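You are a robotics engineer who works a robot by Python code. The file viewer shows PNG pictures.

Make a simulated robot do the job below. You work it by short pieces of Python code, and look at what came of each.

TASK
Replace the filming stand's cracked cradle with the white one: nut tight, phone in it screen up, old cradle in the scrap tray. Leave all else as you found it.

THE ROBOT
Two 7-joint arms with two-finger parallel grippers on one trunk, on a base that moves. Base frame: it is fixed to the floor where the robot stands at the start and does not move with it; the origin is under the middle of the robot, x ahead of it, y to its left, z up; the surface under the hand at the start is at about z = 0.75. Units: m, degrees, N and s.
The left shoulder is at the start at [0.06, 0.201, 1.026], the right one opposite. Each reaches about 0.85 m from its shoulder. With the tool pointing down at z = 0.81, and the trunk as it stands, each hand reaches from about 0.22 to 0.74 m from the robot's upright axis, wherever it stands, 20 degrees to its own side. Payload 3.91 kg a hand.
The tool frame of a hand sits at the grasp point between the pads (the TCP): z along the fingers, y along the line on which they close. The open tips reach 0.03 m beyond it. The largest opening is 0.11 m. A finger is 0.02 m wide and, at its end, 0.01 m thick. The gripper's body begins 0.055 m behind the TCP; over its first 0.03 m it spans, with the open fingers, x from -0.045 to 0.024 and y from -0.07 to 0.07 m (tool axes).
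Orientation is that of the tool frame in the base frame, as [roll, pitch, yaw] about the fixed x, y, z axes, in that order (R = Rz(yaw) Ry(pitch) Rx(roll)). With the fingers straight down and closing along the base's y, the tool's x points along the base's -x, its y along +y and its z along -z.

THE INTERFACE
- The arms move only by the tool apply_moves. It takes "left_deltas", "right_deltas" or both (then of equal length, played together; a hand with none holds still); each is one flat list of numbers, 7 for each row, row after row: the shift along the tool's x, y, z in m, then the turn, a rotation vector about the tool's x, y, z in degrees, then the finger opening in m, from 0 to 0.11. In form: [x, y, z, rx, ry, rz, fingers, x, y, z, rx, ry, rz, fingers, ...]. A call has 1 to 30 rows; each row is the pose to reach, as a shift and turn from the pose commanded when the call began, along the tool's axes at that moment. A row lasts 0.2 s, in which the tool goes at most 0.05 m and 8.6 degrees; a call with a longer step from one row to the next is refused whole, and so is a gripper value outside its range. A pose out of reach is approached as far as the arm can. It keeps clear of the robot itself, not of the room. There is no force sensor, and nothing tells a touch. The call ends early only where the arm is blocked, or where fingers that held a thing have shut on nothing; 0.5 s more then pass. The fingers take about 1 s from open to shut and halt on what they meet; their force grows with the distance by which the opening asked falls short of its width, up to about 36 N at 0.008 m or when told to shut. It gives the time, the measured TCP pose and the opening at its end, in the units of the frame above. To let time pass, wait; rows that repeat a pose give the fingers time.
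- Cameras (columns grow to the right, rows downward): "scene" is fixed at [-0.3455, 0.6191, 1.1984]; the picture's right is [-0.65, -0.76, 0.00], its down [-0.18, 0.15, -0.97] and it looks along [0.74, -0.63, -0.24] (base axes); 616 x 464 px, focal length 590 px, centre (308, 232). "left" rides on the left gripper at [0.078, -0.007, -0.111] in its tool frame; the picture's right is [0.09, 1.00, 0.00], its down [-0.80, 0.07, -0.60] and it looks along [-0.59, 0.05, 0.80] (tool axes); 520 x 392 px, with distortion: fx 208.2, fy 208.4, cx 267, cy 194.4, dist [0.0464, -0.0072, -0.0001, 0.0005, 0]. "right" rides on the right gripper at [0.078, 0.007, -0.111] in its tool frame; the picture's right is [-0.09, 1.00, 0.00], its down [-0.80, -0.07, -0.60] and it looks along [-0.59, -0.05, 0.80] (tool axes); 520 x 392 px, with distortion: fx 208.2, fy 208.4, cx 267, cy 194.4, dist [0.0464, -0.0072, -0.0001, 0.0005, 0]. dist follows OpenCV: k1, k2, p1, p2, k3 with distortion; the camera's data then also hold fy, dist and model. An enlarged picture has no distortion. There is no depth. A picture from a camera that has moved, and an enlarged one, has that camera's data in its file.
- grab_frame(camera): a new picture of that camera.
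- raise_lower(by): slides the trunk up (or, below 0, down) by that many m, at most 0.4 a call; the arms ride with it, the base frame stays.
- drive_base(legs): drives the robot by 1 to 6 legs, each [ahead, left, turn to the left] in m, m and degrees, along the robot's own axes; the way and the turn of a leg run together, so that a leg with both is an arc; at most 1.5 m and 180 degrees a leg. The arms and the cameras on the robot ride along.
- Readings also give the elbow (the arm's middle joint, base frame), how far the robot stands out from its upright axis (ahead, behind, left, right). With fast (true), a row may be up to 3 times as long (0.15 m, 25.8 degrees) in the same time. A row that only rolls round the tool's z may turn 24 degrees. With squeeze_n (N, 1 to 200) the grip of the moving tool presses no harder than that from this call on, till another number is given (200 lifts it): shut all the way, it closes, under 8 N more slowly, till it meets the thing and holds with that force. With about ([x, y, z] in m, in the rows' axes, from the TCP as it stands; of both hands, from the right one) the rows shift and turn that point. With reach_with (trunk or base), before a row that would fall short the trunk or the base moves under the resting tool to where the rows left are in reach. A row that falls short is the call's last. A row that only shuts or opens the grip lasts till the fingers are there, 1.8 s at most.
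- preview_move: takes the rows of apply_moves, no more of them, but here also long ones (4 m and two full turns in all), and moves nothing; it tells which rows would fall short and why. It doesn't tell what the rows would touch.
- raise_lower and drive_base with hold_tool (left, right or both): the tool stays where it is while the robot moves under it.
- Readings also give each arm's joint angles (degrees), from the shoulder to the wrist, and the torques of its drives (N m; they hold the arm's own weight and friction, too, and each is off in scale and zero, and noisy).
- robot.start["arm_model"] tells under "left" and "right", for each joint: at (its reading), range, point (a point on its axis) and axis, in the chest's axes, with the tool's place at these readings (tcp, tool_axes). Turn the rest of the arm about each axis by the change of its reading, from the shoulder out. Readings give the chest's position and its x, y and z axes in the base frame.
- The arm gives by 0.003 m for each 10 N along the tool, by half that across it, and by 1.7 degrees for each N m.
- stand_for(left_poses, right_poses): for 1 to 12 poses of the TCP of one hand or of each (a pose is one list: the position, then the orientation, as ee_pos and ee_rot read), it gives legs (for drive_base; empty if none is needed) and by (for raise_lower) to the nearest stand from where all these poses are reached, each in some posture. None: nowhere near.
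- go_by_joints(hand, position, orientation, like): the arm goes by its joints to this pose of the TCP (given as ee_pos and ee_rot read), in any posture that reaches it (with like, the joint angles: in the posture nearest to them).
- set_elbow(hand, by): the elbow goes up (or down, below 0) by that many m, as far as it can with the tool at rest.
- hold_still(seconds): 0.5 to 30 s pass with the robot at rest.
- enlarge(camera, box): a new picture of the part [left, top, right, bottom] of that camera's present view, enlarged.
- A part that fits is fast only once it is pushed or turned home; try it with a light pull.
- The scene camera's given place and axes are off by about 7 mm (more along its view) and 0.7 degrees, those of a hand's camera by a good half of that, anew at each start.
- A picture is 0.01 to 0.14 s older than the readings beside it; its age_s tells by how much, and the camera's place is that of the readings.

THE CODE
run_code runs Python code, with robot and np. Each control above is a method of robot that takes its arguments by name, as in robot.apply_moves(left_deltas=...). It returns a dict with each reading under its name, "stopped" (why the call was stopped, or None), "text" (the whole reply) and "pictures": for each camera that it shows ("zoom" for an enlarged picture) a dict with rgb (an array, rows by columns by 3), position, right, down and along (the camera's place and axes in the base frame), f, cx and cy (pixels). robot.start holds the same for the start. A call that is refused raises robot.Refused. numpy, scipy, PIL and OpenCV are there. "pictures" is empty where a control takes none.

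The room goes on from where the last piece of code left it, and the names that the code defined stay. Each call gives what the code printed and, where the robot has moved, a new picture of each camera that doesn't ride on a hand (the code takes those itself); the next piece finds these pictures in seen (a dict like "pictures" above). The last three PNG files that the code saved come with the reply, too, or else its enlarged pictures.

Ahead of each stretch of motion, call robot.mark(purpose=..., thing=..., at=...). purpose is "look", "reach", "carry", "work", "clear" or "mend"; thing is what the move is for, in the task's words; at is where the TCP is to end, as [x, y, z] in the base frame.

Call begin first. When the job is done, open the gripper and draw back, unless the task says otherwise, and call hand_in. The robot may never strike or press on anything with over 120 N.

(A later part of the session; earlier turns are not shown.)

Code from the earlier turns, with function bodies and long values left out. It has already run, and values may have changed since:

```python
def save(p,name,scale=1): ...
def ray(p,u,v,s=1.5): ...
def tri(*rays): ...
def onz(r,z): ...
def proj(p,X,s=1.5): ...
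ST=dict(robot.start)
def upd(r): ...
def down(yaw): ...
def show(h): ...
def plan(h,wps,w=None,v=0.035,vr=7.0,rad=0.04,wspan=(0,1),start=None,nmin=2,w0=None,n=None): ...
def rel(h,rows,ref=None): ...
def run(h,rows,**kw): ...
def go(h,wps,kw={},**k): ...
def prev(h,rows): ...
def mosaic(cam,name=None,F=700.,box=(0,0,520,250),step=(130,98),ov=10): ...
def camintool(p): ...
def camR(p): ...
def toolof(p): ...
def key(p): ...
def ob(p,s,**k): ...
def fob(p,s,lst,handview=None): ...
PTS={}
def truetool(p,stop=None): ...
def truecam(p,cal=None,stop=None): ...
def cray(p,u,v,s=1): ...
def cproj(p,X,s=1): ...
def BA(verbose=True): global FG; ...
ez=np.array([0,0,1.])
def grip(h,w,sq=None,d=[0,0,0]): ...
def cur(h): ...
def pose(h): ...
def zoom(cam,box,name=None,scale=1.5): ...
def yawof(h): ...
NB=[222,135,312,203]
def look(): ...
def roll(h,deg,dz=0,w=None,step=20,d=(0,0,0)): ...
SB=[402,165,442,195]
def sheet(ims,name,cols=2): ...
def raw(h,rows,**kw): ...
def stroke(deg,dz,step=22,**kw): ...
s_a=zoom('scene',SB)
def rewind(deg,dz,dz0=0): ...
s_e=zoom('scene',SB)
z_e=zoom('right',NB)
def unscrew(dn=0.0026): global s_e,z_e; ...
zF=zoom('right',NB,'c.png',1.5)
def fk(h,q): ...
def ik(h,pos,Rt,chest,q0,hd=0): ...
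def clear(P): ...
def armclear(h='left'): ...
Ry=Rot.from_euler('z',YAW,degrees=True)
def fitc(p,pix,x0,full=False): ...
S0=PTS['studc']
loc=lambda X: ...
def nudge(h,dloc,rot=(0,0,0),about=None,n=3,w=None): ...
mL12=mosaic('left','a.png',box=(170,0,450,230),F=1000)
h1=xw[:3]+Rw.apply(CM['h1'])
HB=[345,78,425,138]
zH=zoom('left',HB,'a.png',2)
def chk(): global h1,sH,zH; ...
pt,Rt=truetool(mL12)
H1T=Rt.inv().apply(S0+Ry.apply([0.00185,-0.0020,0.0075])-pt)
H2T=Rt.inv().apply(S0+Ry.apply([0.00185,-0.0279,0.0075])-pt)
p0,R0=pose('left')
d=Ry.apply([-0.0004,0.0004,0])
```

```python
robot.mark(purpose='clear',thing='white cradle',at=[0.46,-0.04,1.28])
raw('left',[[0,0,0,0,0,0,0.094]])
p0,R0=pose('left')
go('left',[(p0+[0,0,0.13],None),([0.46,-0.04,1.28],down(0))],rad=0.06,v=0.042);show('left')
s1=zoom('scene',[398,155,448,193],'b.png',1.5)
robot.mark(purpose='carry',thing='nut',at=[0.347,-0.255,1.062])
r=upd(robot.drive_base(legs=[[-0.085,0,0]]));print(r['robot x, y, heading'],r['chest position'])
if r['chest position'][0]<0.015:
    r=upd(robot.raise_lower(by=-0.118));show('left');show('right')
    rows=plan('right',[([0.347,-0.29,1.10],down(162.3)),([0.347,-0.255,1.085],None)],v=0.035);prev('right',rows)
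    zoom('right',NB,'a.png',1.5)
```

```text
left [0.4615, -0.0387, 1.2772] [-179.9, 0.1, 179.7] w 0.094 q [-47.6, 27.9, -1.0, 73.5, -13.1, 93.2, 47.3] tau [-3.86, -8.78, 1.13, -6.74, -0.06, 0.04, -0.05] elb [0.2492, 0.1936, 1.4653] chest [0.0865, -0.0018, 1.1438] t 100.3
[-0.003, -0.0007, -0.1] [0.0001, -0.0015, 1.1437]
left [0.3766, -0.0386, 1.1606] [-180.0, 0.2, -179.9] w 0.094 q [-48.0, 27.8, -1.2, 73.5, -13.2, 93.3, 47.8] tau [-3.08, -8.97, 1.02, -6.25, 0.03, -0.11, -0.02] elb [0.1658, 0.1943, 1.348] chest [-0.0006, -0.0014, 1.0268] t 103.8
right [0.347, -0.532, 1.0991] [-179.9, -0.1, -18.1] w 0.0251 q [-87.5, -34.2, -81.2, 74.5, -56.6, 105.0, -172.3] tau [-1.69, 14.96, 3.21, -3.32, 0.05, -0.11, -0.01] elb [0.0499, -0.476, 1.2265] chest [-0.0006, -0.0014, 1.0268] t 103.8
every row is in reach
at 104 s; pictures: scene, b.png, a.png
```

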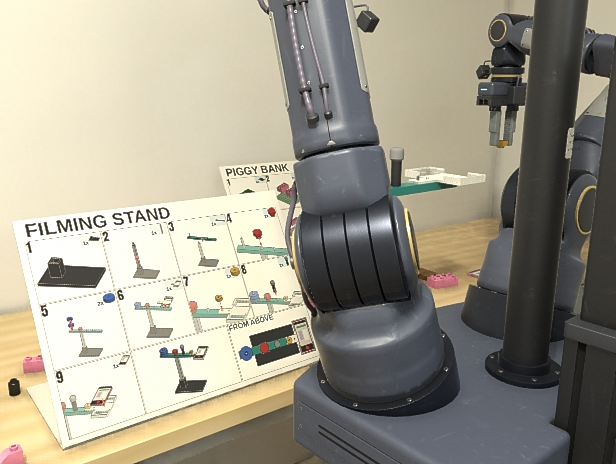

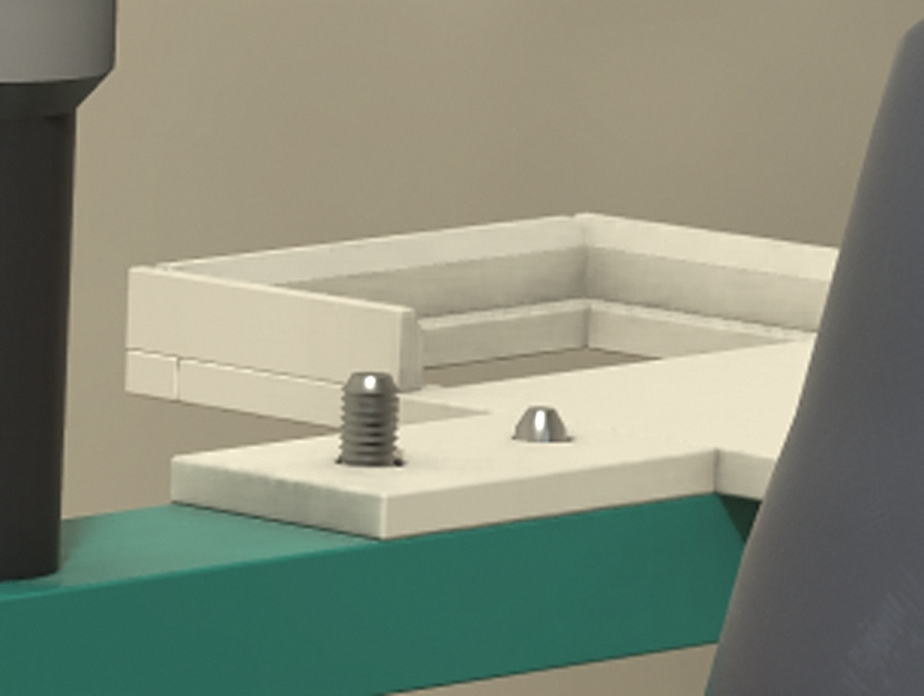

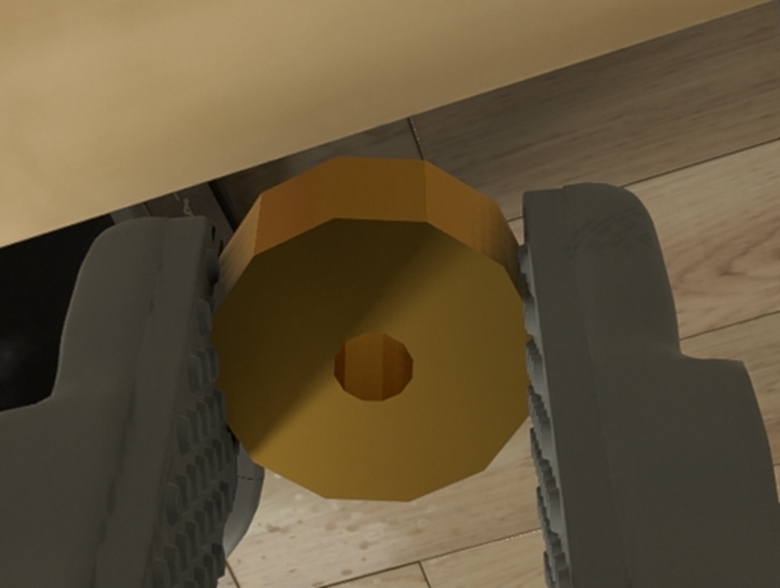

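```python
rows=plan('right',[([0.3465,-0.29,1.10],down(162.3)),([0.3465,-0.2555,1.078],None)],v=0.035)
run('right',rows);show('right');print(pose('right')[0],pose('right')[1].as_euler('xyz',degrees=True),truetool(zF)[0])
sG=zoom('scene',[392,150,452,195],'b.png',2);zG=zoom('right',NB,'a.png',1.5)
lG=zoom('left',[20,40,110,108],'c.png',1.5)
```

```text
right [0.3479, -0.2552, 1.0777] [180.0, 0.1, -17.6] w 0.0251 q [-98.9, -17.0, -76.5, 106.6, -34.9, 87.5, -133.6] tau [-2.22, 8.91, 2.51, -5.9, 0.28, 0.06, -0.09] elb [0.0731, -0.4037, 1.2958] chest [-0.0009, -0.0006, 1.0272] t 106.3
[ 0.3478 -0.2552  1.078 ] [179.9368   0.0035 -17.5227] [ 0.3467 -0.2556  1.0823]
at 106 s; pictures: scene, b.png, a.png, c.png
```

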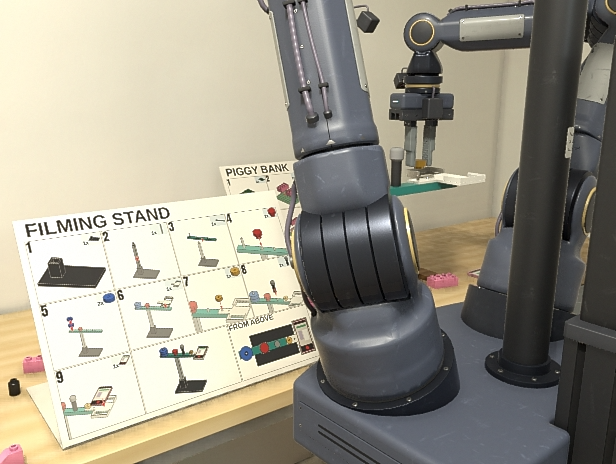

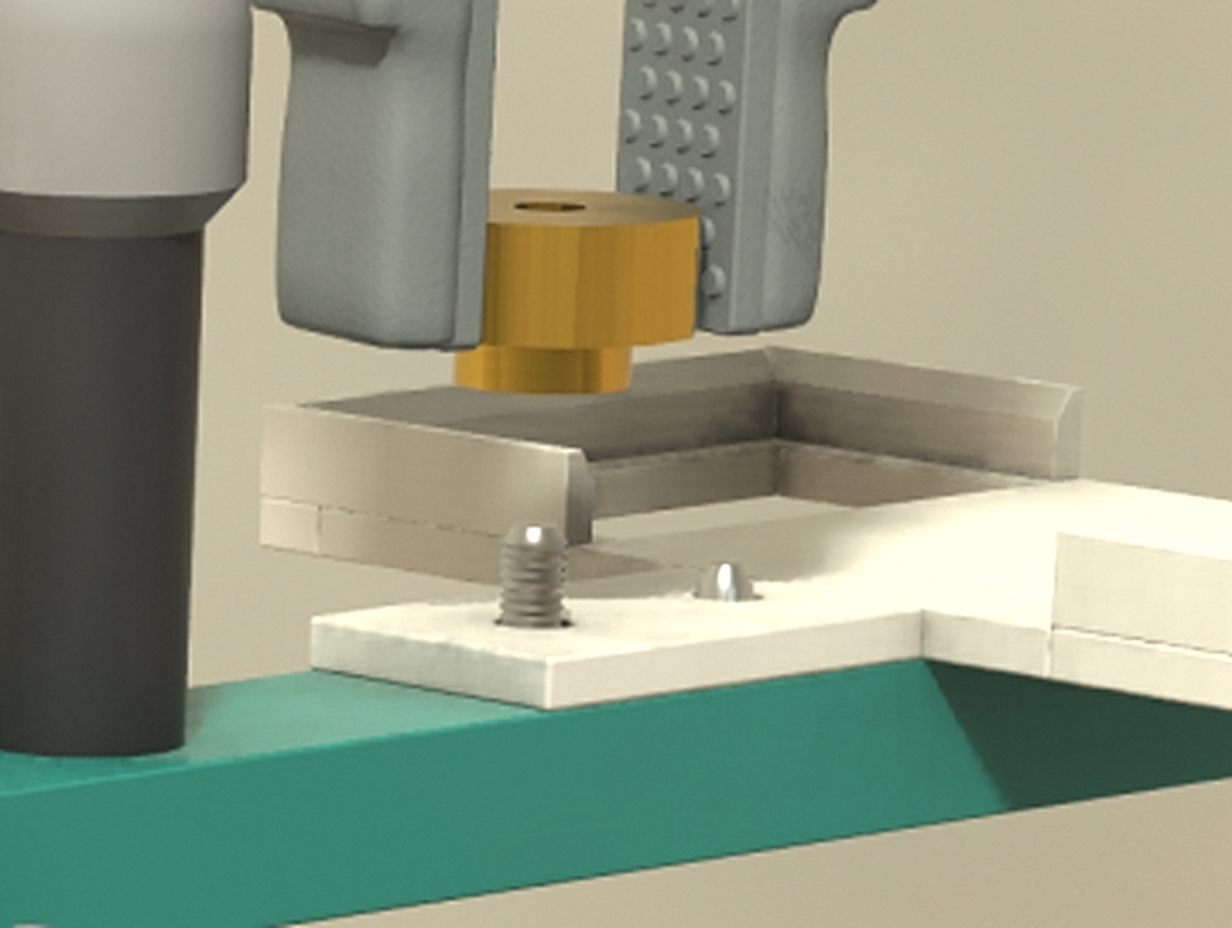

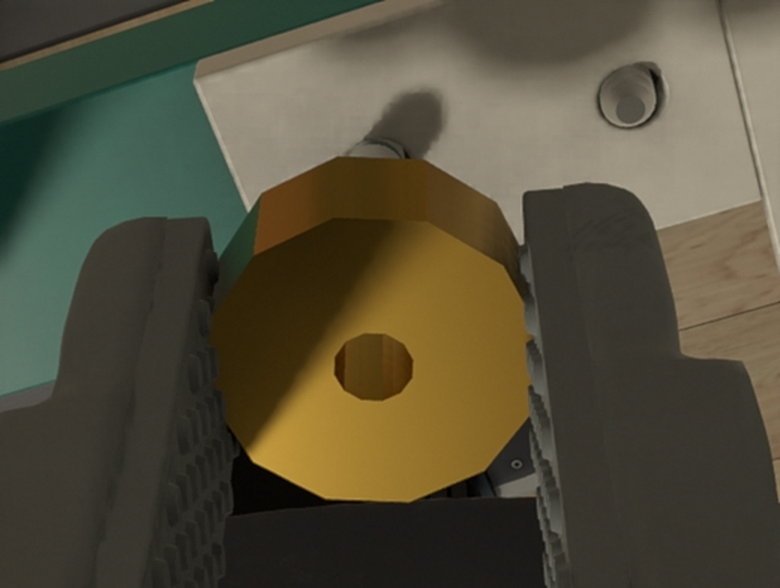

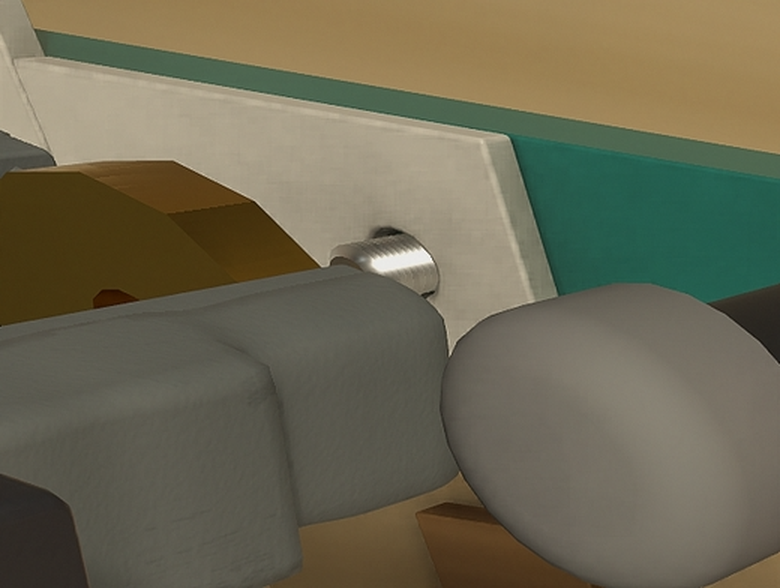

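```python
def pinrel(p,u,v,s):
    X=onz(cray(p,u,v,s),PTS['pinc'][2]);pt,Rt=truetool(p);tip=pt+Rt.apply([0,0,0.035]);return Ry.inv().apply(tip-X)*1000
ref=pinrel(z_e,431,114,1);now=pinrel(zG,631,109,1.5);print(ref,pinrel(zF,623,84,1.5),now)
d=ref-now;print(d)
if np.abs(d[:2]).max()<2.5:
    nudge('right',[0.7*d[0],0.7*d[1],-11.5],n=3);show('right');print(pose('right')[0])
    sG=zoom('scene',[392,150,452,195],'b.png',2);zG=zoom('right',NB,'a.png',1.5)
```

```text
[-0.3036 25.4548  3.5311] [ 0.1056 25.3612 23.3293] [ 0.7371 25.5002 18.9709]
[ -1.0407  -0.0454 -15.4399]
right [0.3477, -0.2549, 1.0648] [179.9, 0.1, -17.6] w 0.0251 q [-99.4, -17.2, -77.9, 108.3, -35.4, 85.4, -133.3] tau [-1.67, 8.13, 2.51, -5.24, 0.03, -0.1, -0.02] elb [0.0756, -0.4035, 1.2967] chest [-0.0008, -0.0006, 1.0272] t 107.2
[ 0.3477 -0.2547  1.0654]
at 107 s; pictures: scene, b.png, a.png
```

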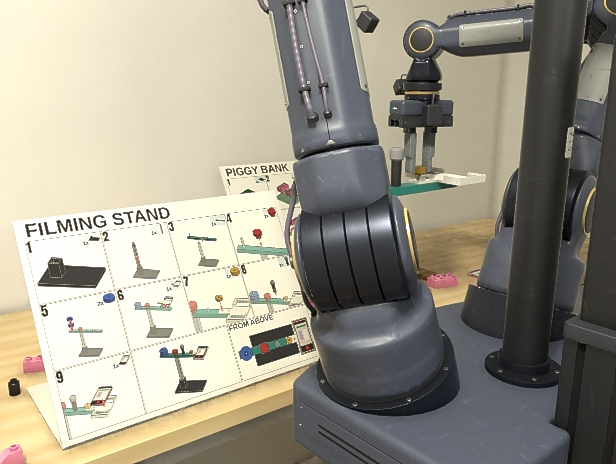

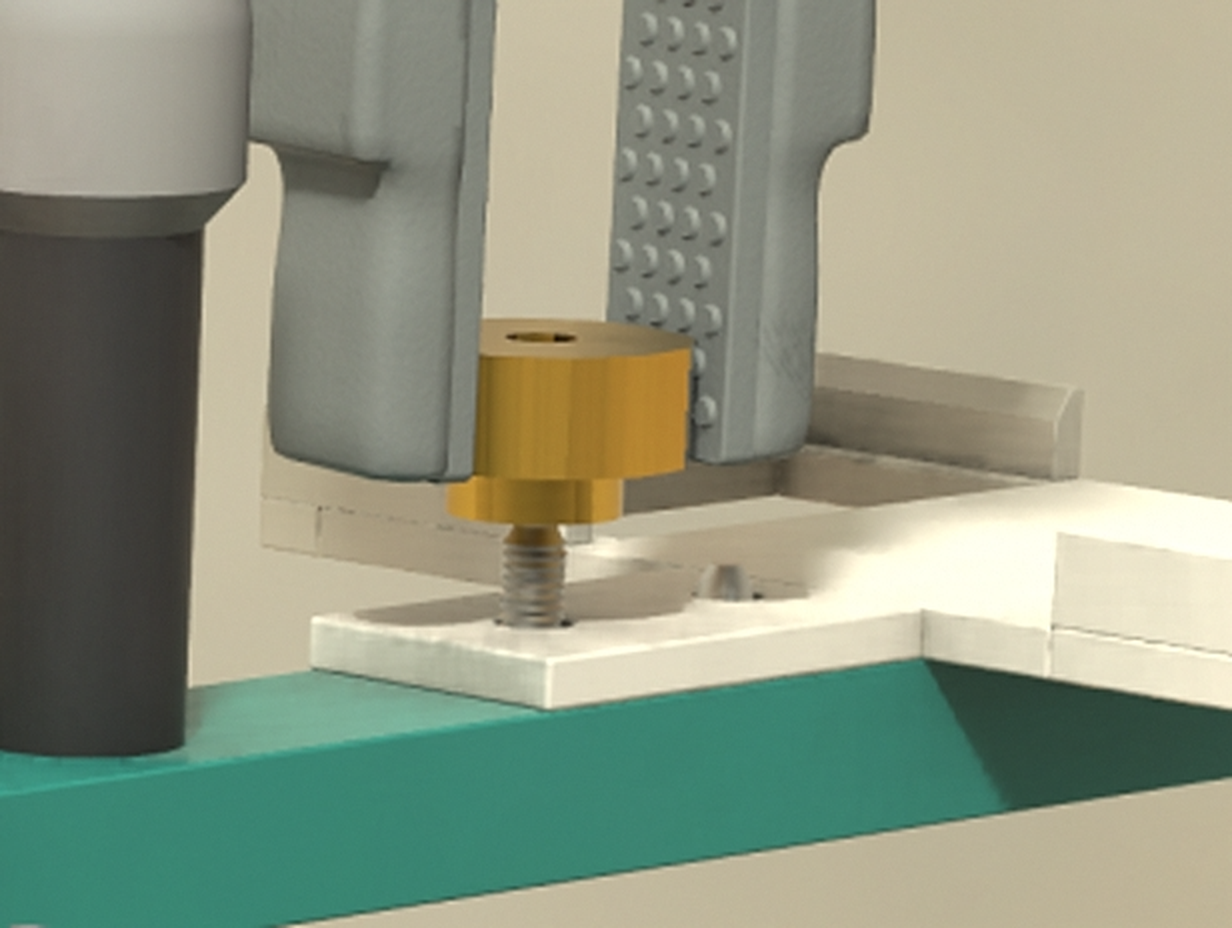

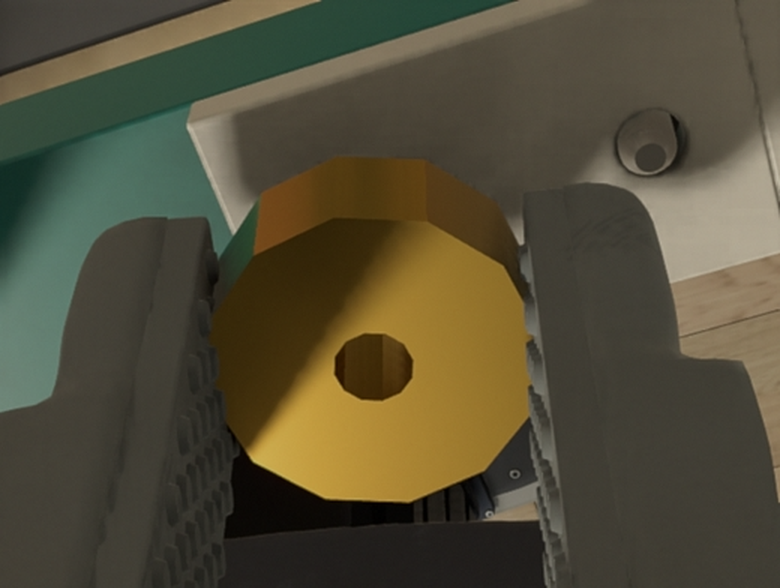

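```python
now=pinrel(zG,650,157,1.5);d=ref-now;print(now,d)
p0,R0=pose('right');dd=Ry.apply([0.0005*d[0],0.0005*d[1],0])
run('right',[(p0+dd-z*ez,R0,0) for z in(0.0015,0.0035,0.0055,0.0075)]);show('right');print(pose('right')[0])
s_1=zoom('scene',SB);z_1=zoom('right',NB);sheet([s_e,s_1,z_e,z_1],'a.png')
```

```text
[-0.0891 26.0693  6.4371] [-0.2145 -0.6144 -2.9061]
right [0.3475, -0.2555, 1.0581] [180.0, 0.1, -17.6] w 0.0251 q [-99.5, -17.5, -78.8, 109.3, -35.9, 84.3, -133.4] tau [-2.39, 8.06, 2.01, -5.04, 0.13, -0.21, -0.09] elb [0.0736, -0.4071, 1.2989] chest [-0.001, -0.0005, 1.0273] t 108.3
[ 0.3476 -0.2554  1.0581]
at 108 s; pictures: scene, a.png
```

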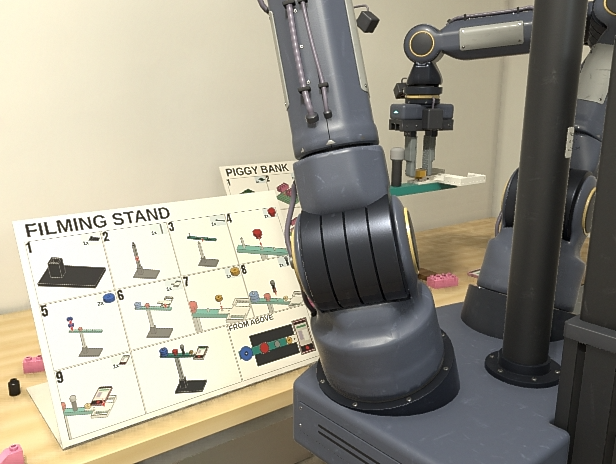

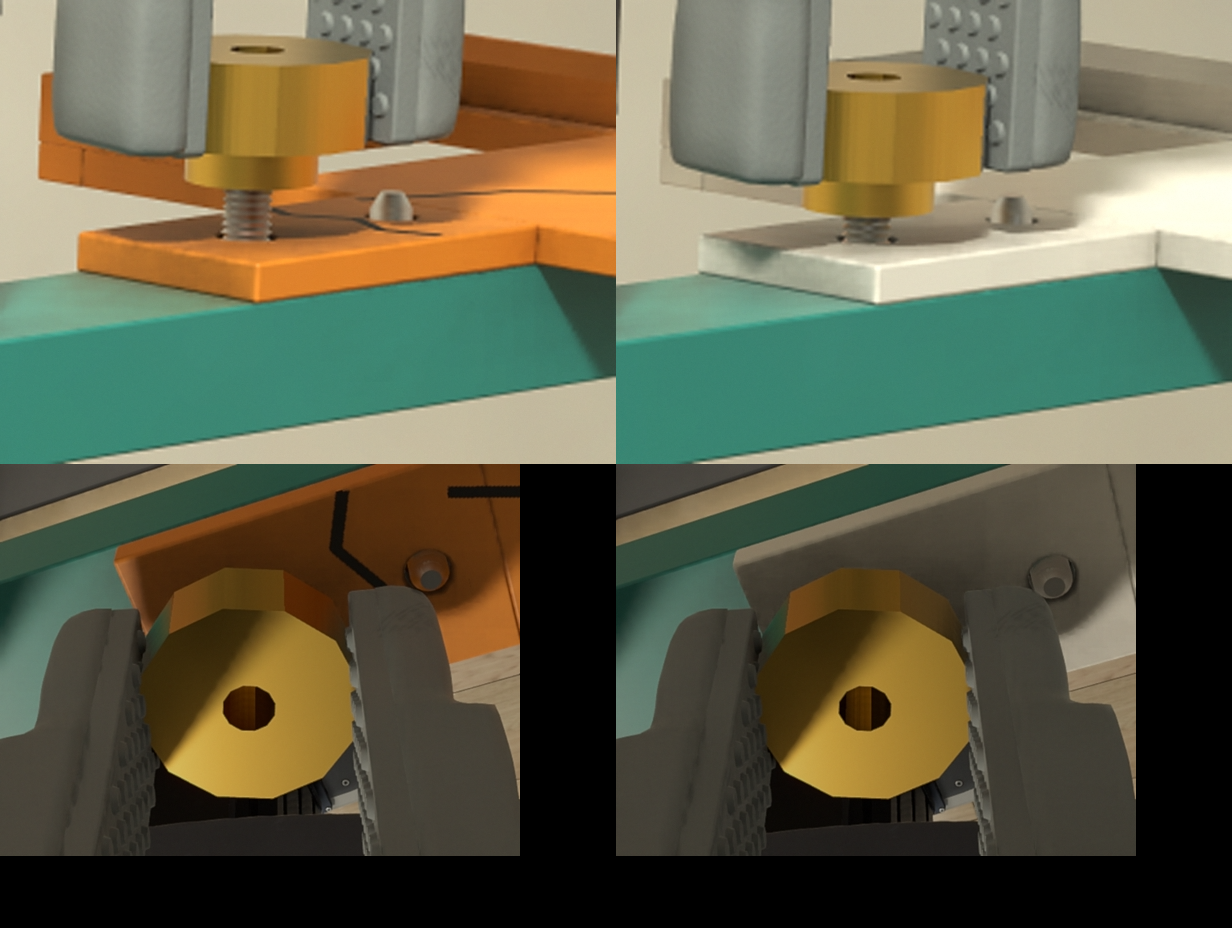

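```python
robot.mark(purpose='work',thing='nut',at=[0.3475,-0.2554,1.055])
roll('right',-290,dz=-0.0012,step=18);show('right');print(pose('right')[0],yawof('right'))
s_2=zoom('scene',SB);z_2=zoom('right',NB);sheet([s_1,s_2,z_1,z_2],'a.png')
```

```text
right [0.347, -0.2566, 1.0589] [-179.7, 0.2, 52.2] w 0.0251 q [-57.8, -1.5, -50.5, 109.2, -21.9, 75.8, 141.2] tau [-1.63, 2.47, 1.38, -4.4, 0.72, -0.16, 0.0] elb [0.0536, -0.3279, 1.3385] chest [-0.0011, -0.0005, 1.0273] t 112.4
[ 0.3468 -0.2556  1.0593] -127.77509740028644
at 112 s; pictures: scene, a.png
```

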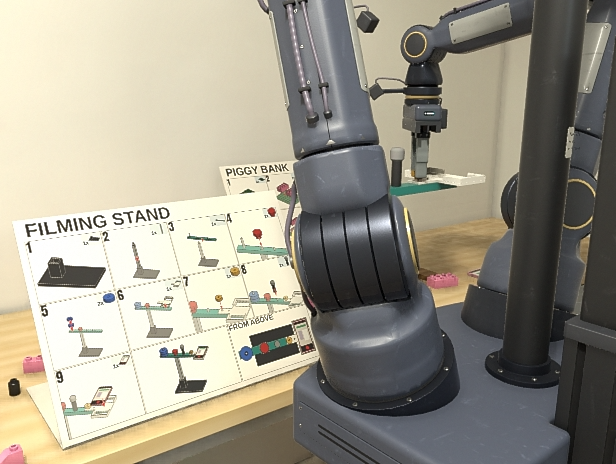

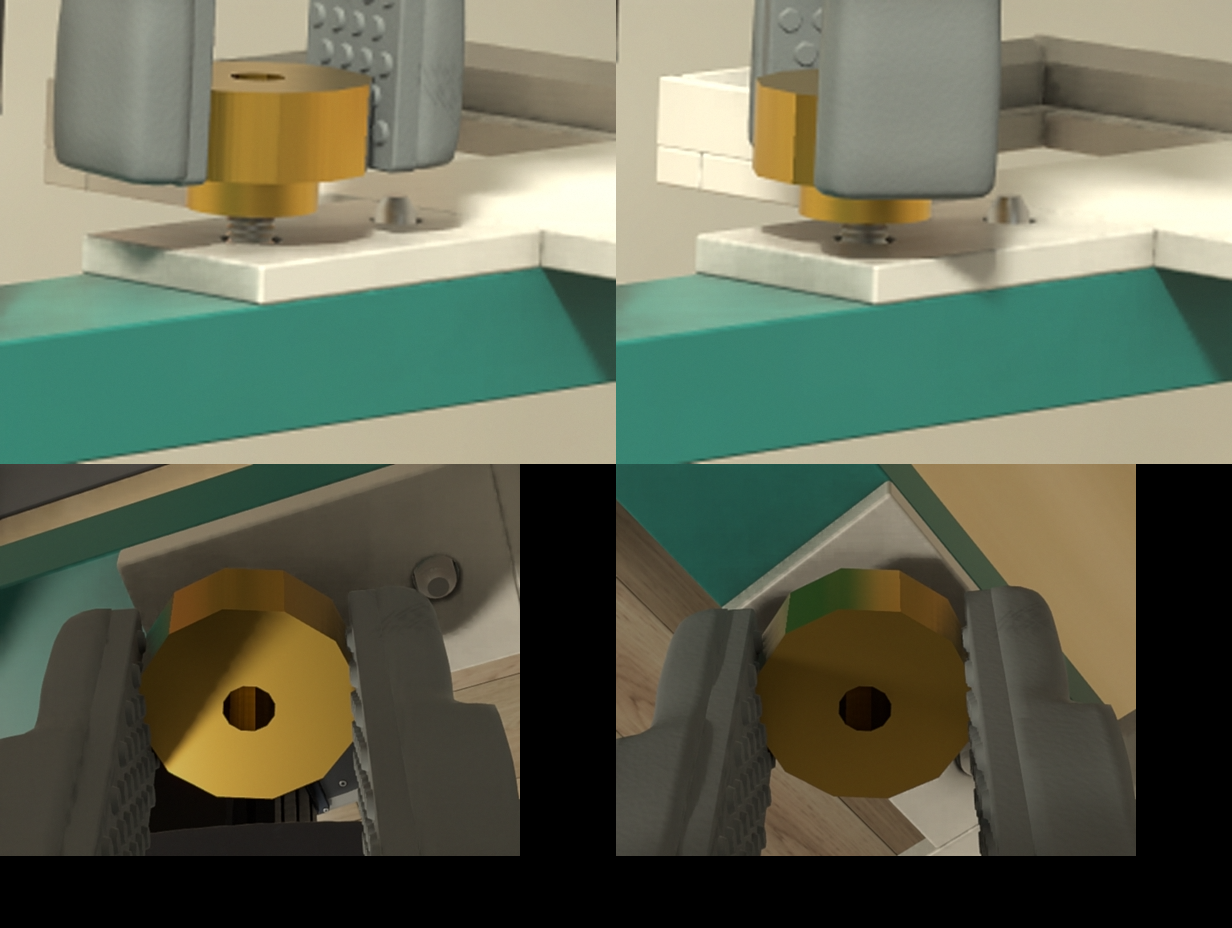

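```python
def back(deg,up=0):
    n=int(np.ceil(deg/23.5))
    raw('right',[[0,0,0,0,0,0,0.037]]+[[0,0,-up*min(1,3*i/n),0,0,-deg*i/n,0.037] for i in range(1,n+1)]);print('back',pose('right')[0],yawof('right'),ST['right_joint angles'][6])
back(295,0.0008)
s_3=zoom('scene',SB);z_3=zoom('right',NB)
stroke(-300,-0.0008);show('right');print(pose('right')[0],yawof('right'))
s_4=zoom('scene',SB);z_4=zoom('right',NB);sheet([s_3,s_4,z_3,z_4],'a.png')
```

```text
back [ 0.3466 -0.2548  1.0584] 167.40624896575338 -152.6
right [0.3471, -0.2562, 1.0568] [179.7, 0.2, 47.0] w 0.0268 q [-45.0, -1.6, -37.6, 109.7, -21.9, 75.2, 146.6] tau [-2.08, 0.4, 1.89, -5.17, 1.25, -0.44, 0.01] elb [0.0526, -0.3228, 1.3433] chest [-0.001, -0.0007, 1.0269] t 120.3
[ 0.3465 -0.2549  1.0569] -132.9483889842054
at 120 s; pictures: scene, a.png
```

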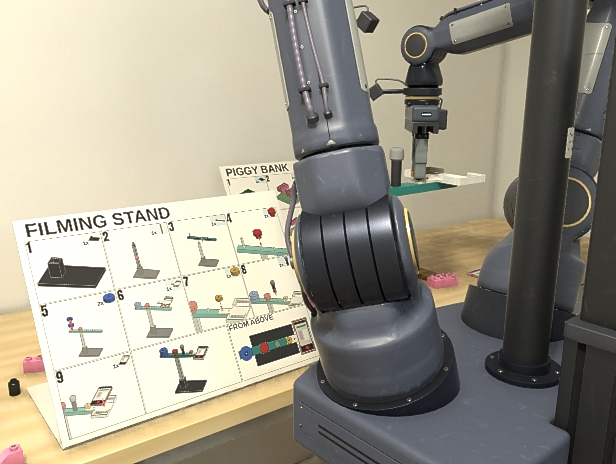

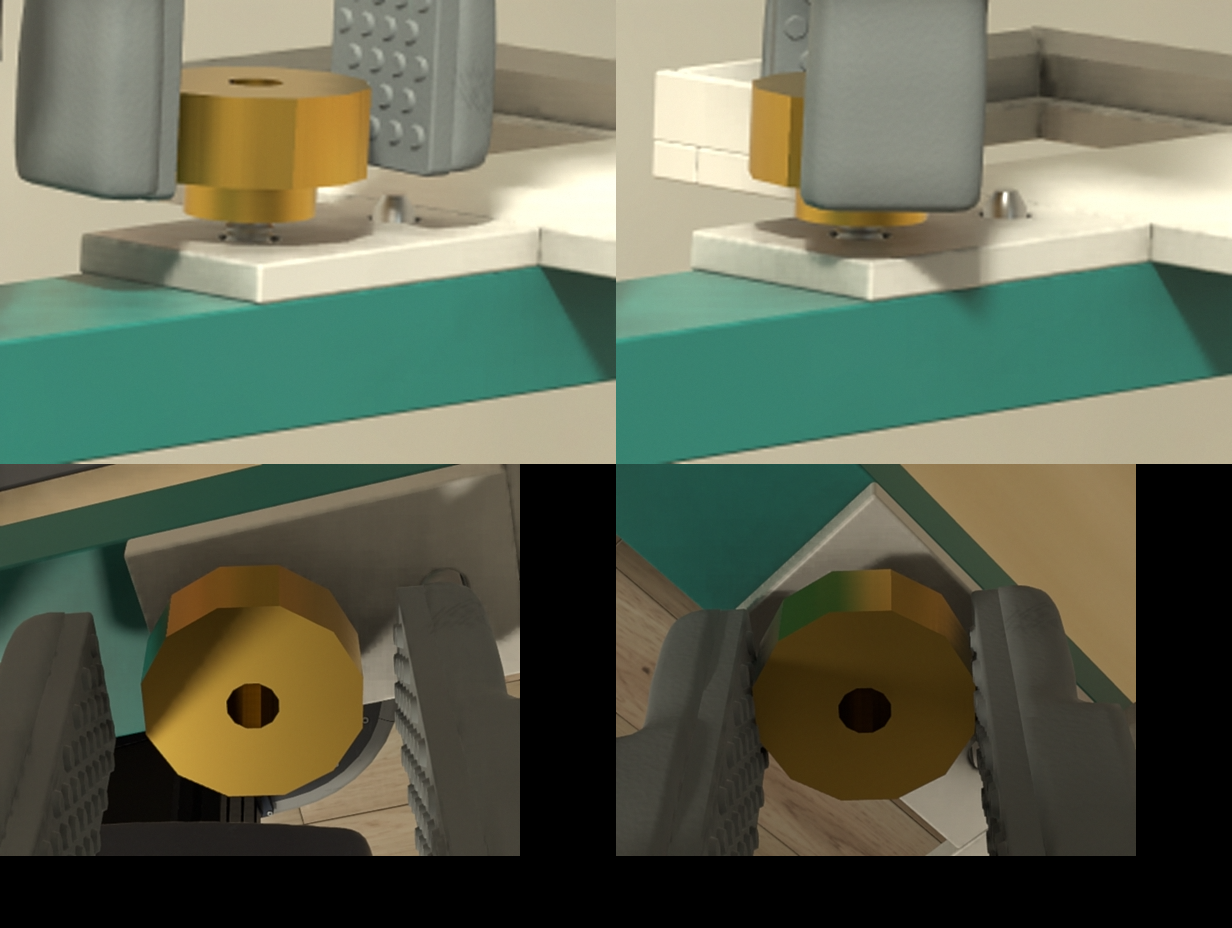

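```python
back(300,0.0003)
s_3=zoom('scene',SB);z_3=zoom('right',NB)
stroke(-300,-0.0008);show('right');print(pose('right')[0],yawof('right'))
back(300,0.0003)
s_4=zoom('scene',SB);z_4=zoom('right',NB);sheet([s_3,s_4,z_3,z_4],'a.png')
```

```text
back [ 0.3478 -0.2547  1.0576] 167.3897209880579 -154.4
right [0.3481, -0.2558, 1.0569] [-179.9, -0.1, 47.4] w 0.0264 q [-28.7, -1.3, -22.2, 109.7, -21.1, 74.8, 145.1] tau [-1.68, -2.86, 1.0, -6.3, -0.29, -0.04, -0.05] elb [0.0513, -0.3211, 1.3431] chest [-0.0007, -0.0003, 1.0269] t 127.9
[ 0.3479 -0.2556  1.0567] -132.54704217588366
back [ 0.348  -0.2552  1.0562] 167.3451576521725 -154.6
at 132 s; pictures: scene, a.png
```

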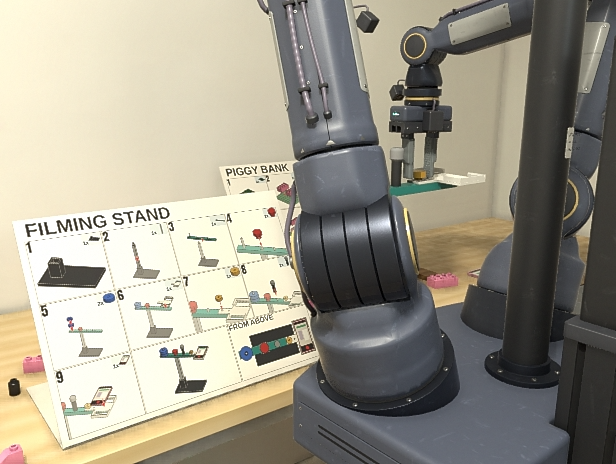

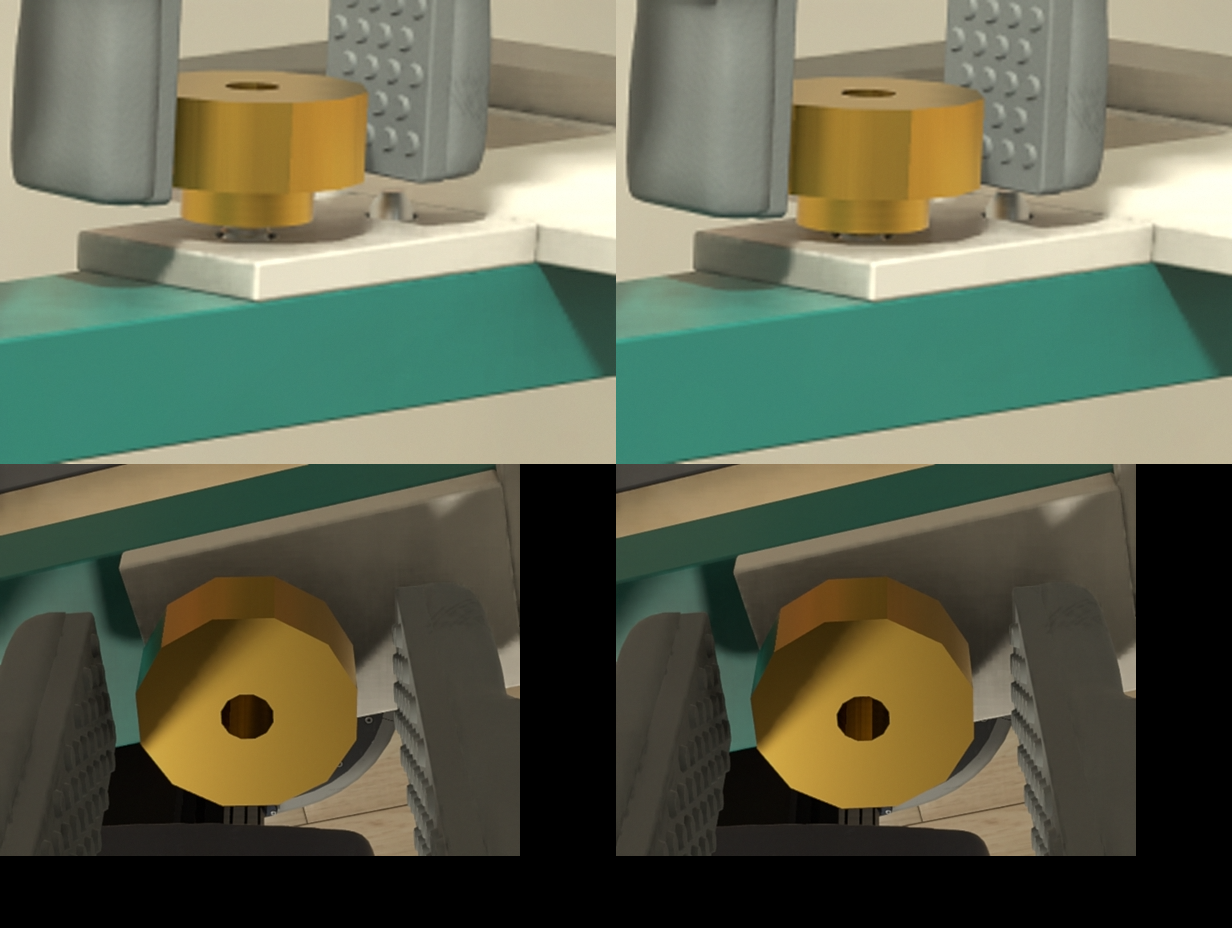

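```python
raw('right',[[-0.0008,0,0,0,0,0,0.034],[-0.0008,0,0,0,0,0,0]]+[[-0.0008,0,0.0006*i/14,0,0,300*i/14,0] for i in range(1,15)]);show('right');print(pose('right')[0],yawof('right'))
s_3=zoom('scene',SB);z_3=zoom('right',NB)
back(300,0.0006)
s_4=zoom('scene',SB);z_4=zoom('right',NB);sheet([s_3,s_4,s_a,z_3,z_4],'a.png',3)
```

```text
right [0.3481, -0.2547, 1.0558] [179.7, 0.2, 47.5] w 0.0252 q [-18.3, -1.2, -11.5, 109.9, -21.4, 74.7, 145.4] tau [-1.82, -3.84, 1.14, -7.14, -0.08, 0.14, -0.13] elb [0.0493, -0.3197, 1.3421] chest [-0.0007, -0.0003, 1.0269] t 135.7
[ 0.348  -0.2548  1.0556] -132.40554550893398
back [ 0.3462 -0.2554  1.0562] 167.41151953661597 -154.9
at 140 s; pictures: scene, a.png
```

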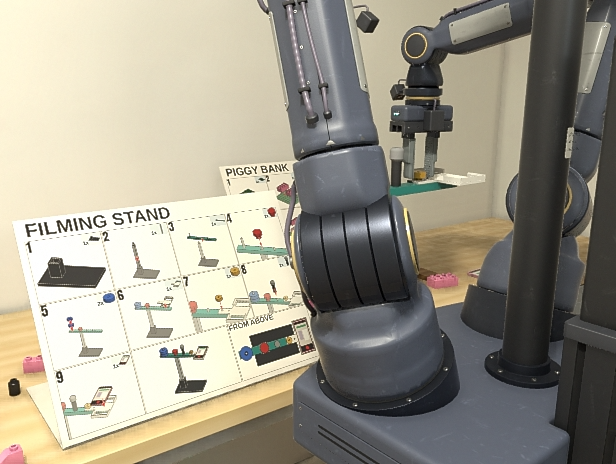

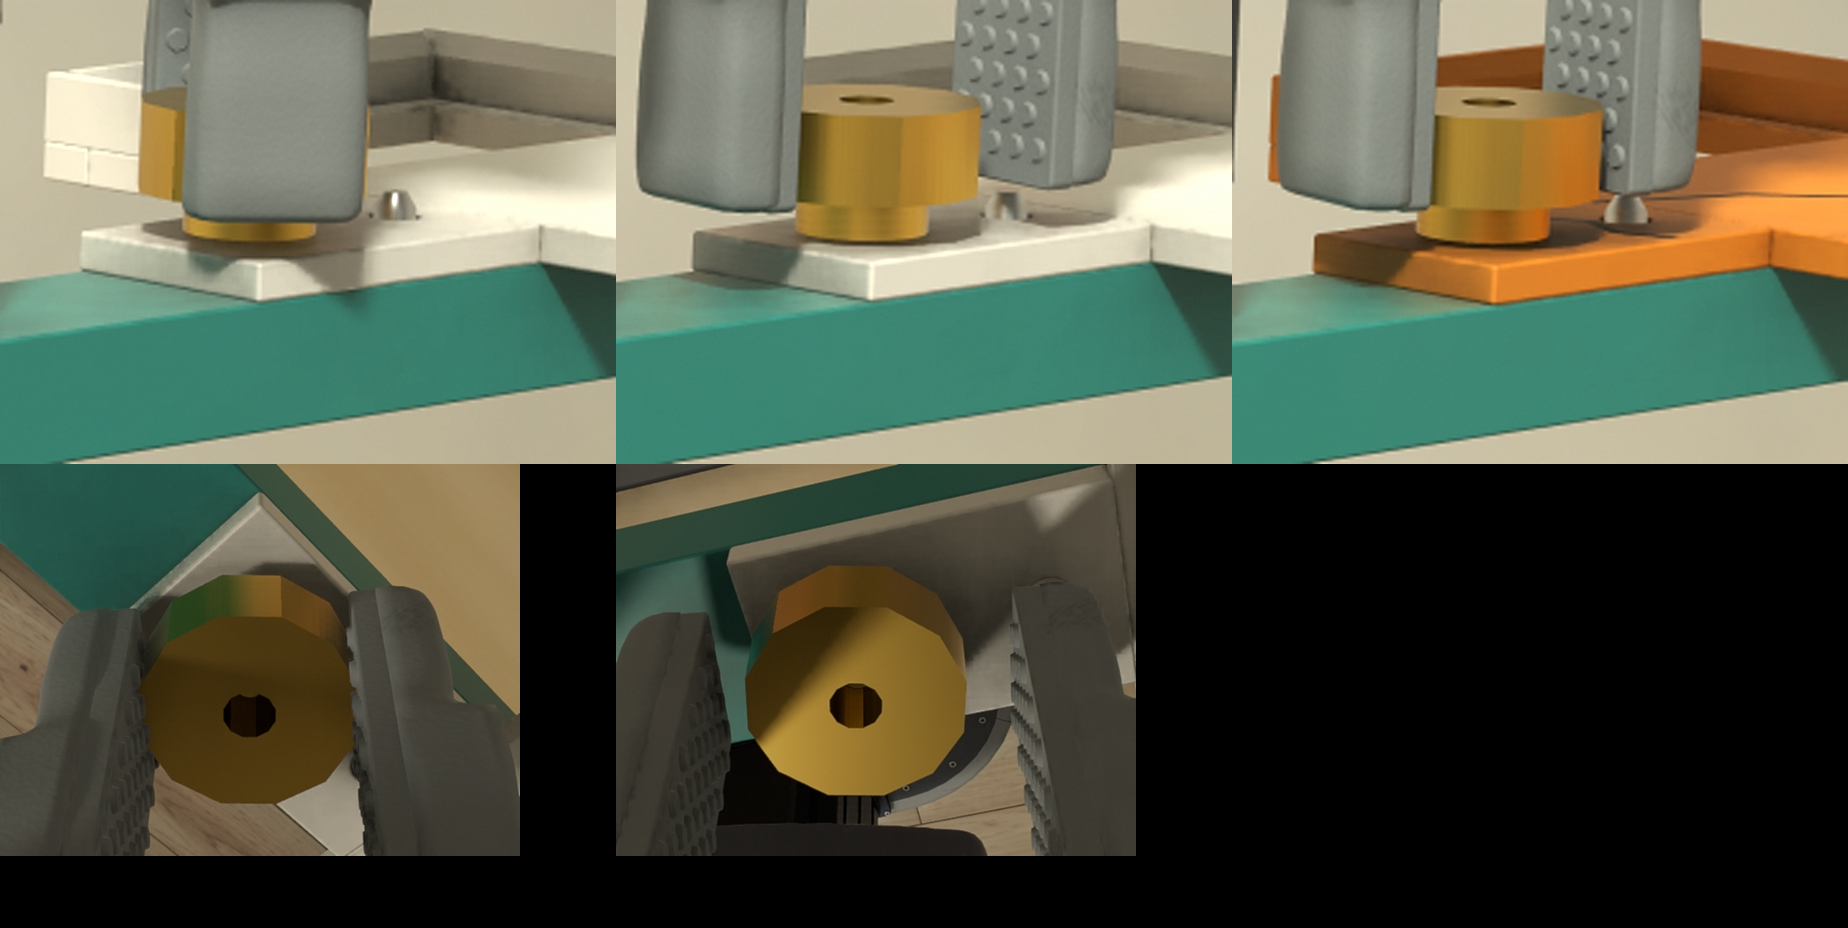

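```python
WB=[215,40,345,138]
l_0=zoom('left',[140,10,300,130])
raw('right',[[0,-0.0006,0,0,0,0,0.034],[0,-0.0006,0,0,0,0,0]]+[[0,-0.0006,0.0005*i/8,0,0,160*i/8,0] for i in range(1,9)]);show('right')
tot=160
while tot<300:
    tq=ST['right_joint torques'][6]
    if abs(tq)>0.25: break
    raw('right',[[0,0,0,0,0,10,0]]);tot+=10
    print(tot,ST['right_joint torques'],ST['right_gripper_width'],round(yawof('right'),1))
s_5=zoom('scene',SB);z_5=zoom('right',NB);l_1=zoom('left',[140,10,300,130]);sheet([s_5,z_5,l_0,l_1],'a.png')
```

```text
right [0.3456, -0.2548, 1.0551] [-179.9, 0.0, -172.9] w 0.0268 q [-14.7, -1.5, -8.1, 110.0, -21.2, 74.8, 5.6] tau [-1.69, -4.33, 1.27, -6.62, 0.54, 0.42, -0.04] elb [0.0512, -0.318, 1.3427] chest [-0.0005, -0.0005, 1.0269] t 142.3
170 [-2.03, -4.67, 1.23, -6.66, 0.06, 0.18, -0.1] 0.0268 -2.5
180 [-2.03, -5.12, 1.59, -6.13, 0.41, 0.21, -0.09] 0.0268 -12.6
190 [-2.33, -5.01, 1.41, -6.03, 0.43, 0.14, -0.02] 0.0268 -22.6
200 [-2.16, -4.89, 1.74, -6.08, 0.62, 0.21, -0.02] 0.0268 -32.7
210 [-2.74, -4.09, 1.88, -5.16, 0.65, 0.08, -0.06] 0.0268 -42.8
220 [-2.85, -3.26, 1.93, -5.71, 1.25, -0.06, -0.02] 0.0268 -52.7
230 [-2.36, -4.89, 2.07, -6.19, 0.96, 0.04, -0.05] 0.0268 -62.6
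240 [-2.67, -3.97, 2.16, -6.55, 1.31, -0.02, -0.01] 0.0268 -72.3
250 [-2.38, -3.83, 1.86, -7.07, 1.28, -0.14, 0.06] 0.0268 -82.2
260 [-2.92, -4.58, 2.29, -6.6, 1.33, -0.17, 0.19] 0.0268 -92.0
270 [-2.37, -3.37, 2.06, -6.29, 1.44, -0.23, 0.33] 0.0268 -101.8
at 149 s; pictures: scene, a.png
```

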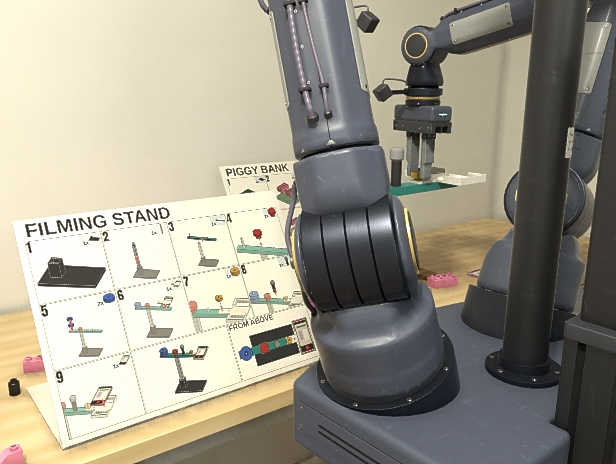

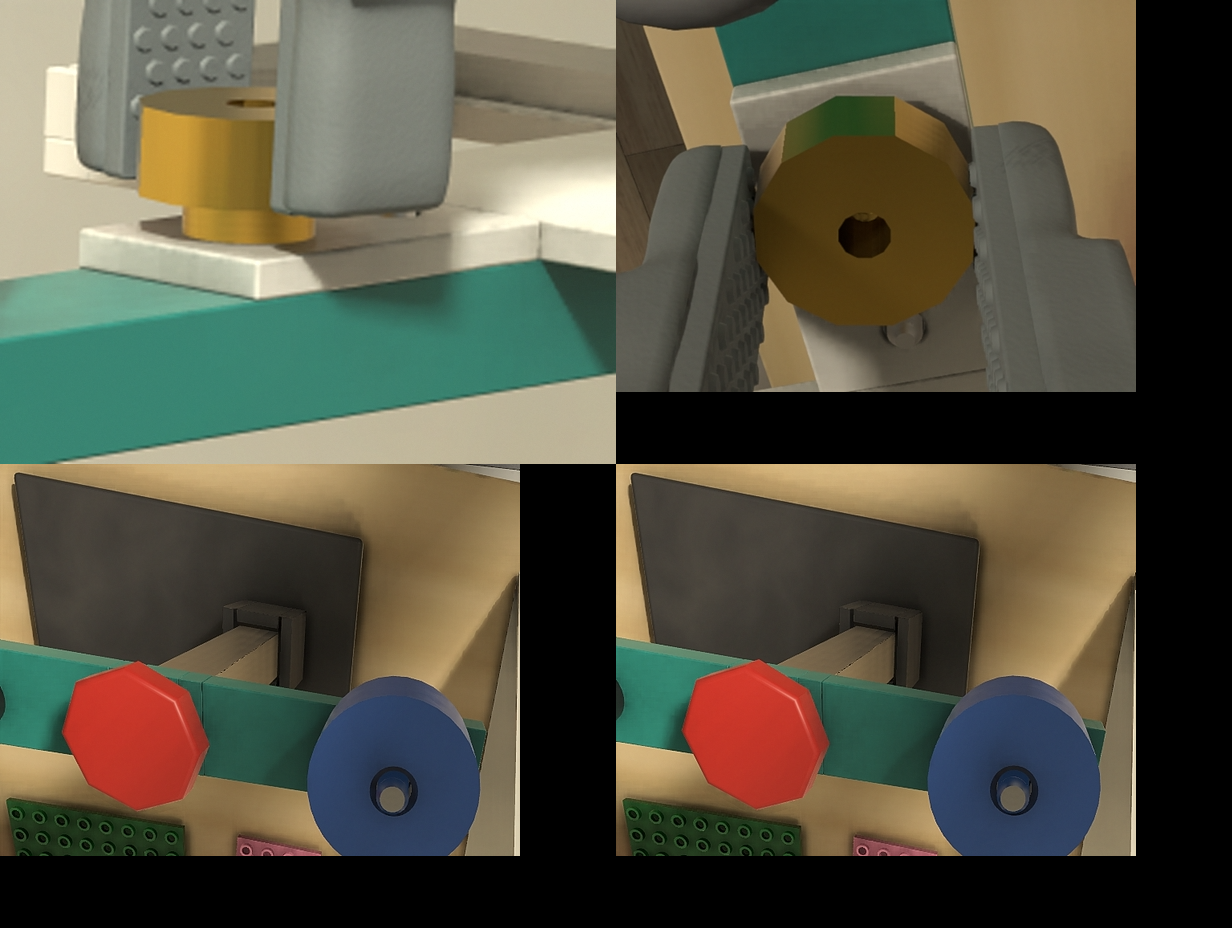

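```python
ims=[]
for k in range(3):
    raw('right',[[0,0,0,0,0,6,0]]);tot+=6
    print(tot,ST['right_joint torques'],ST['right_gripper_width'],round(yawof('right'),1))
    ims+=[zoom('right',NB),zoom('left',[140,10,300,130])]
    tq2=ST['right_joint torques'][6]
    if tq2>0.52 or ST['right_gripper_width']>0.0274 or tq2<tq+0.02: break
    tq=tq2
sheet([z_5,l_1]+ims,'a.png')
```

```text
276 [-2.3, -3.53, 1.68, -6.11, 0.9, -0.08, 0.25] 0.0268 -108.2
at 150 s; pictures: scene, a.png
```

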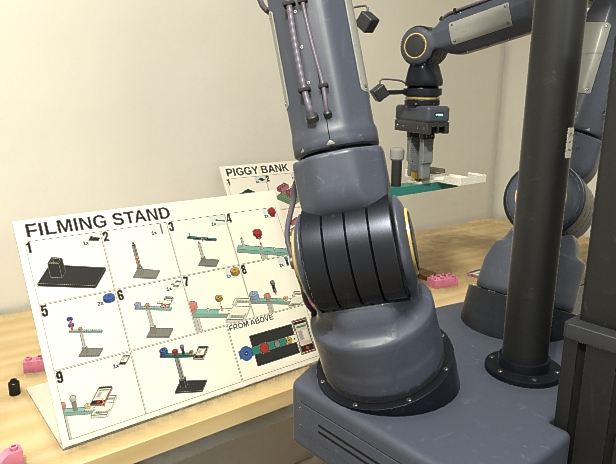

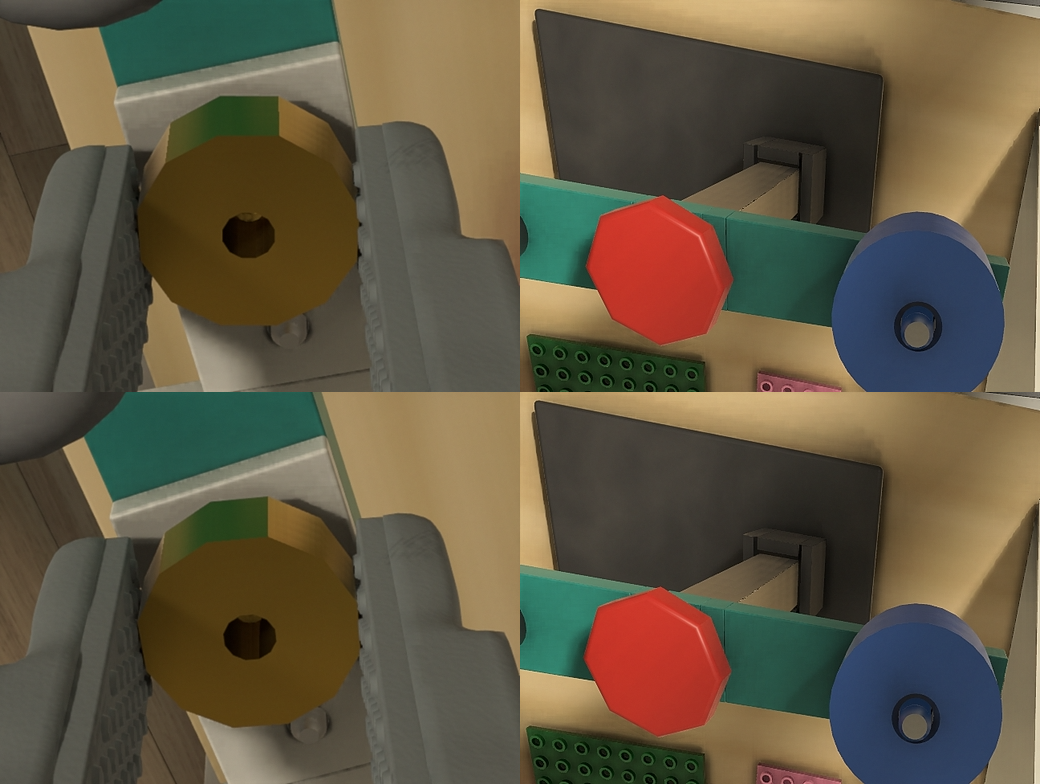

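```python
raw('right',[[0,0,0,0,0,a,0] for a in(6,12,18,24)]);show('right');print(yawof('right'))
z_6=zoom('right',NB);l_2=zoom('left',[140,10,300,130]);sheet(ims+[z_6,l_2],'a.png')
```

```text
right [0.3463, -0.2547, 1.0564] [-179.9, 0.1, 48.0] w 0.0248 q [-11.8, -1.4, -5.2, 109.9, -20.8, 75.0, 144.5] tau [-1.64, -4.75, 1.28, -7.19, 0.61, -0.04, 0.43] elb [0.0505, -0.3178, 1.3423] chest [-0.0007, -0.0006, 1.0269] t 150.9
-131.89816646121764
at 151 s; pictures: scene, a.png
```

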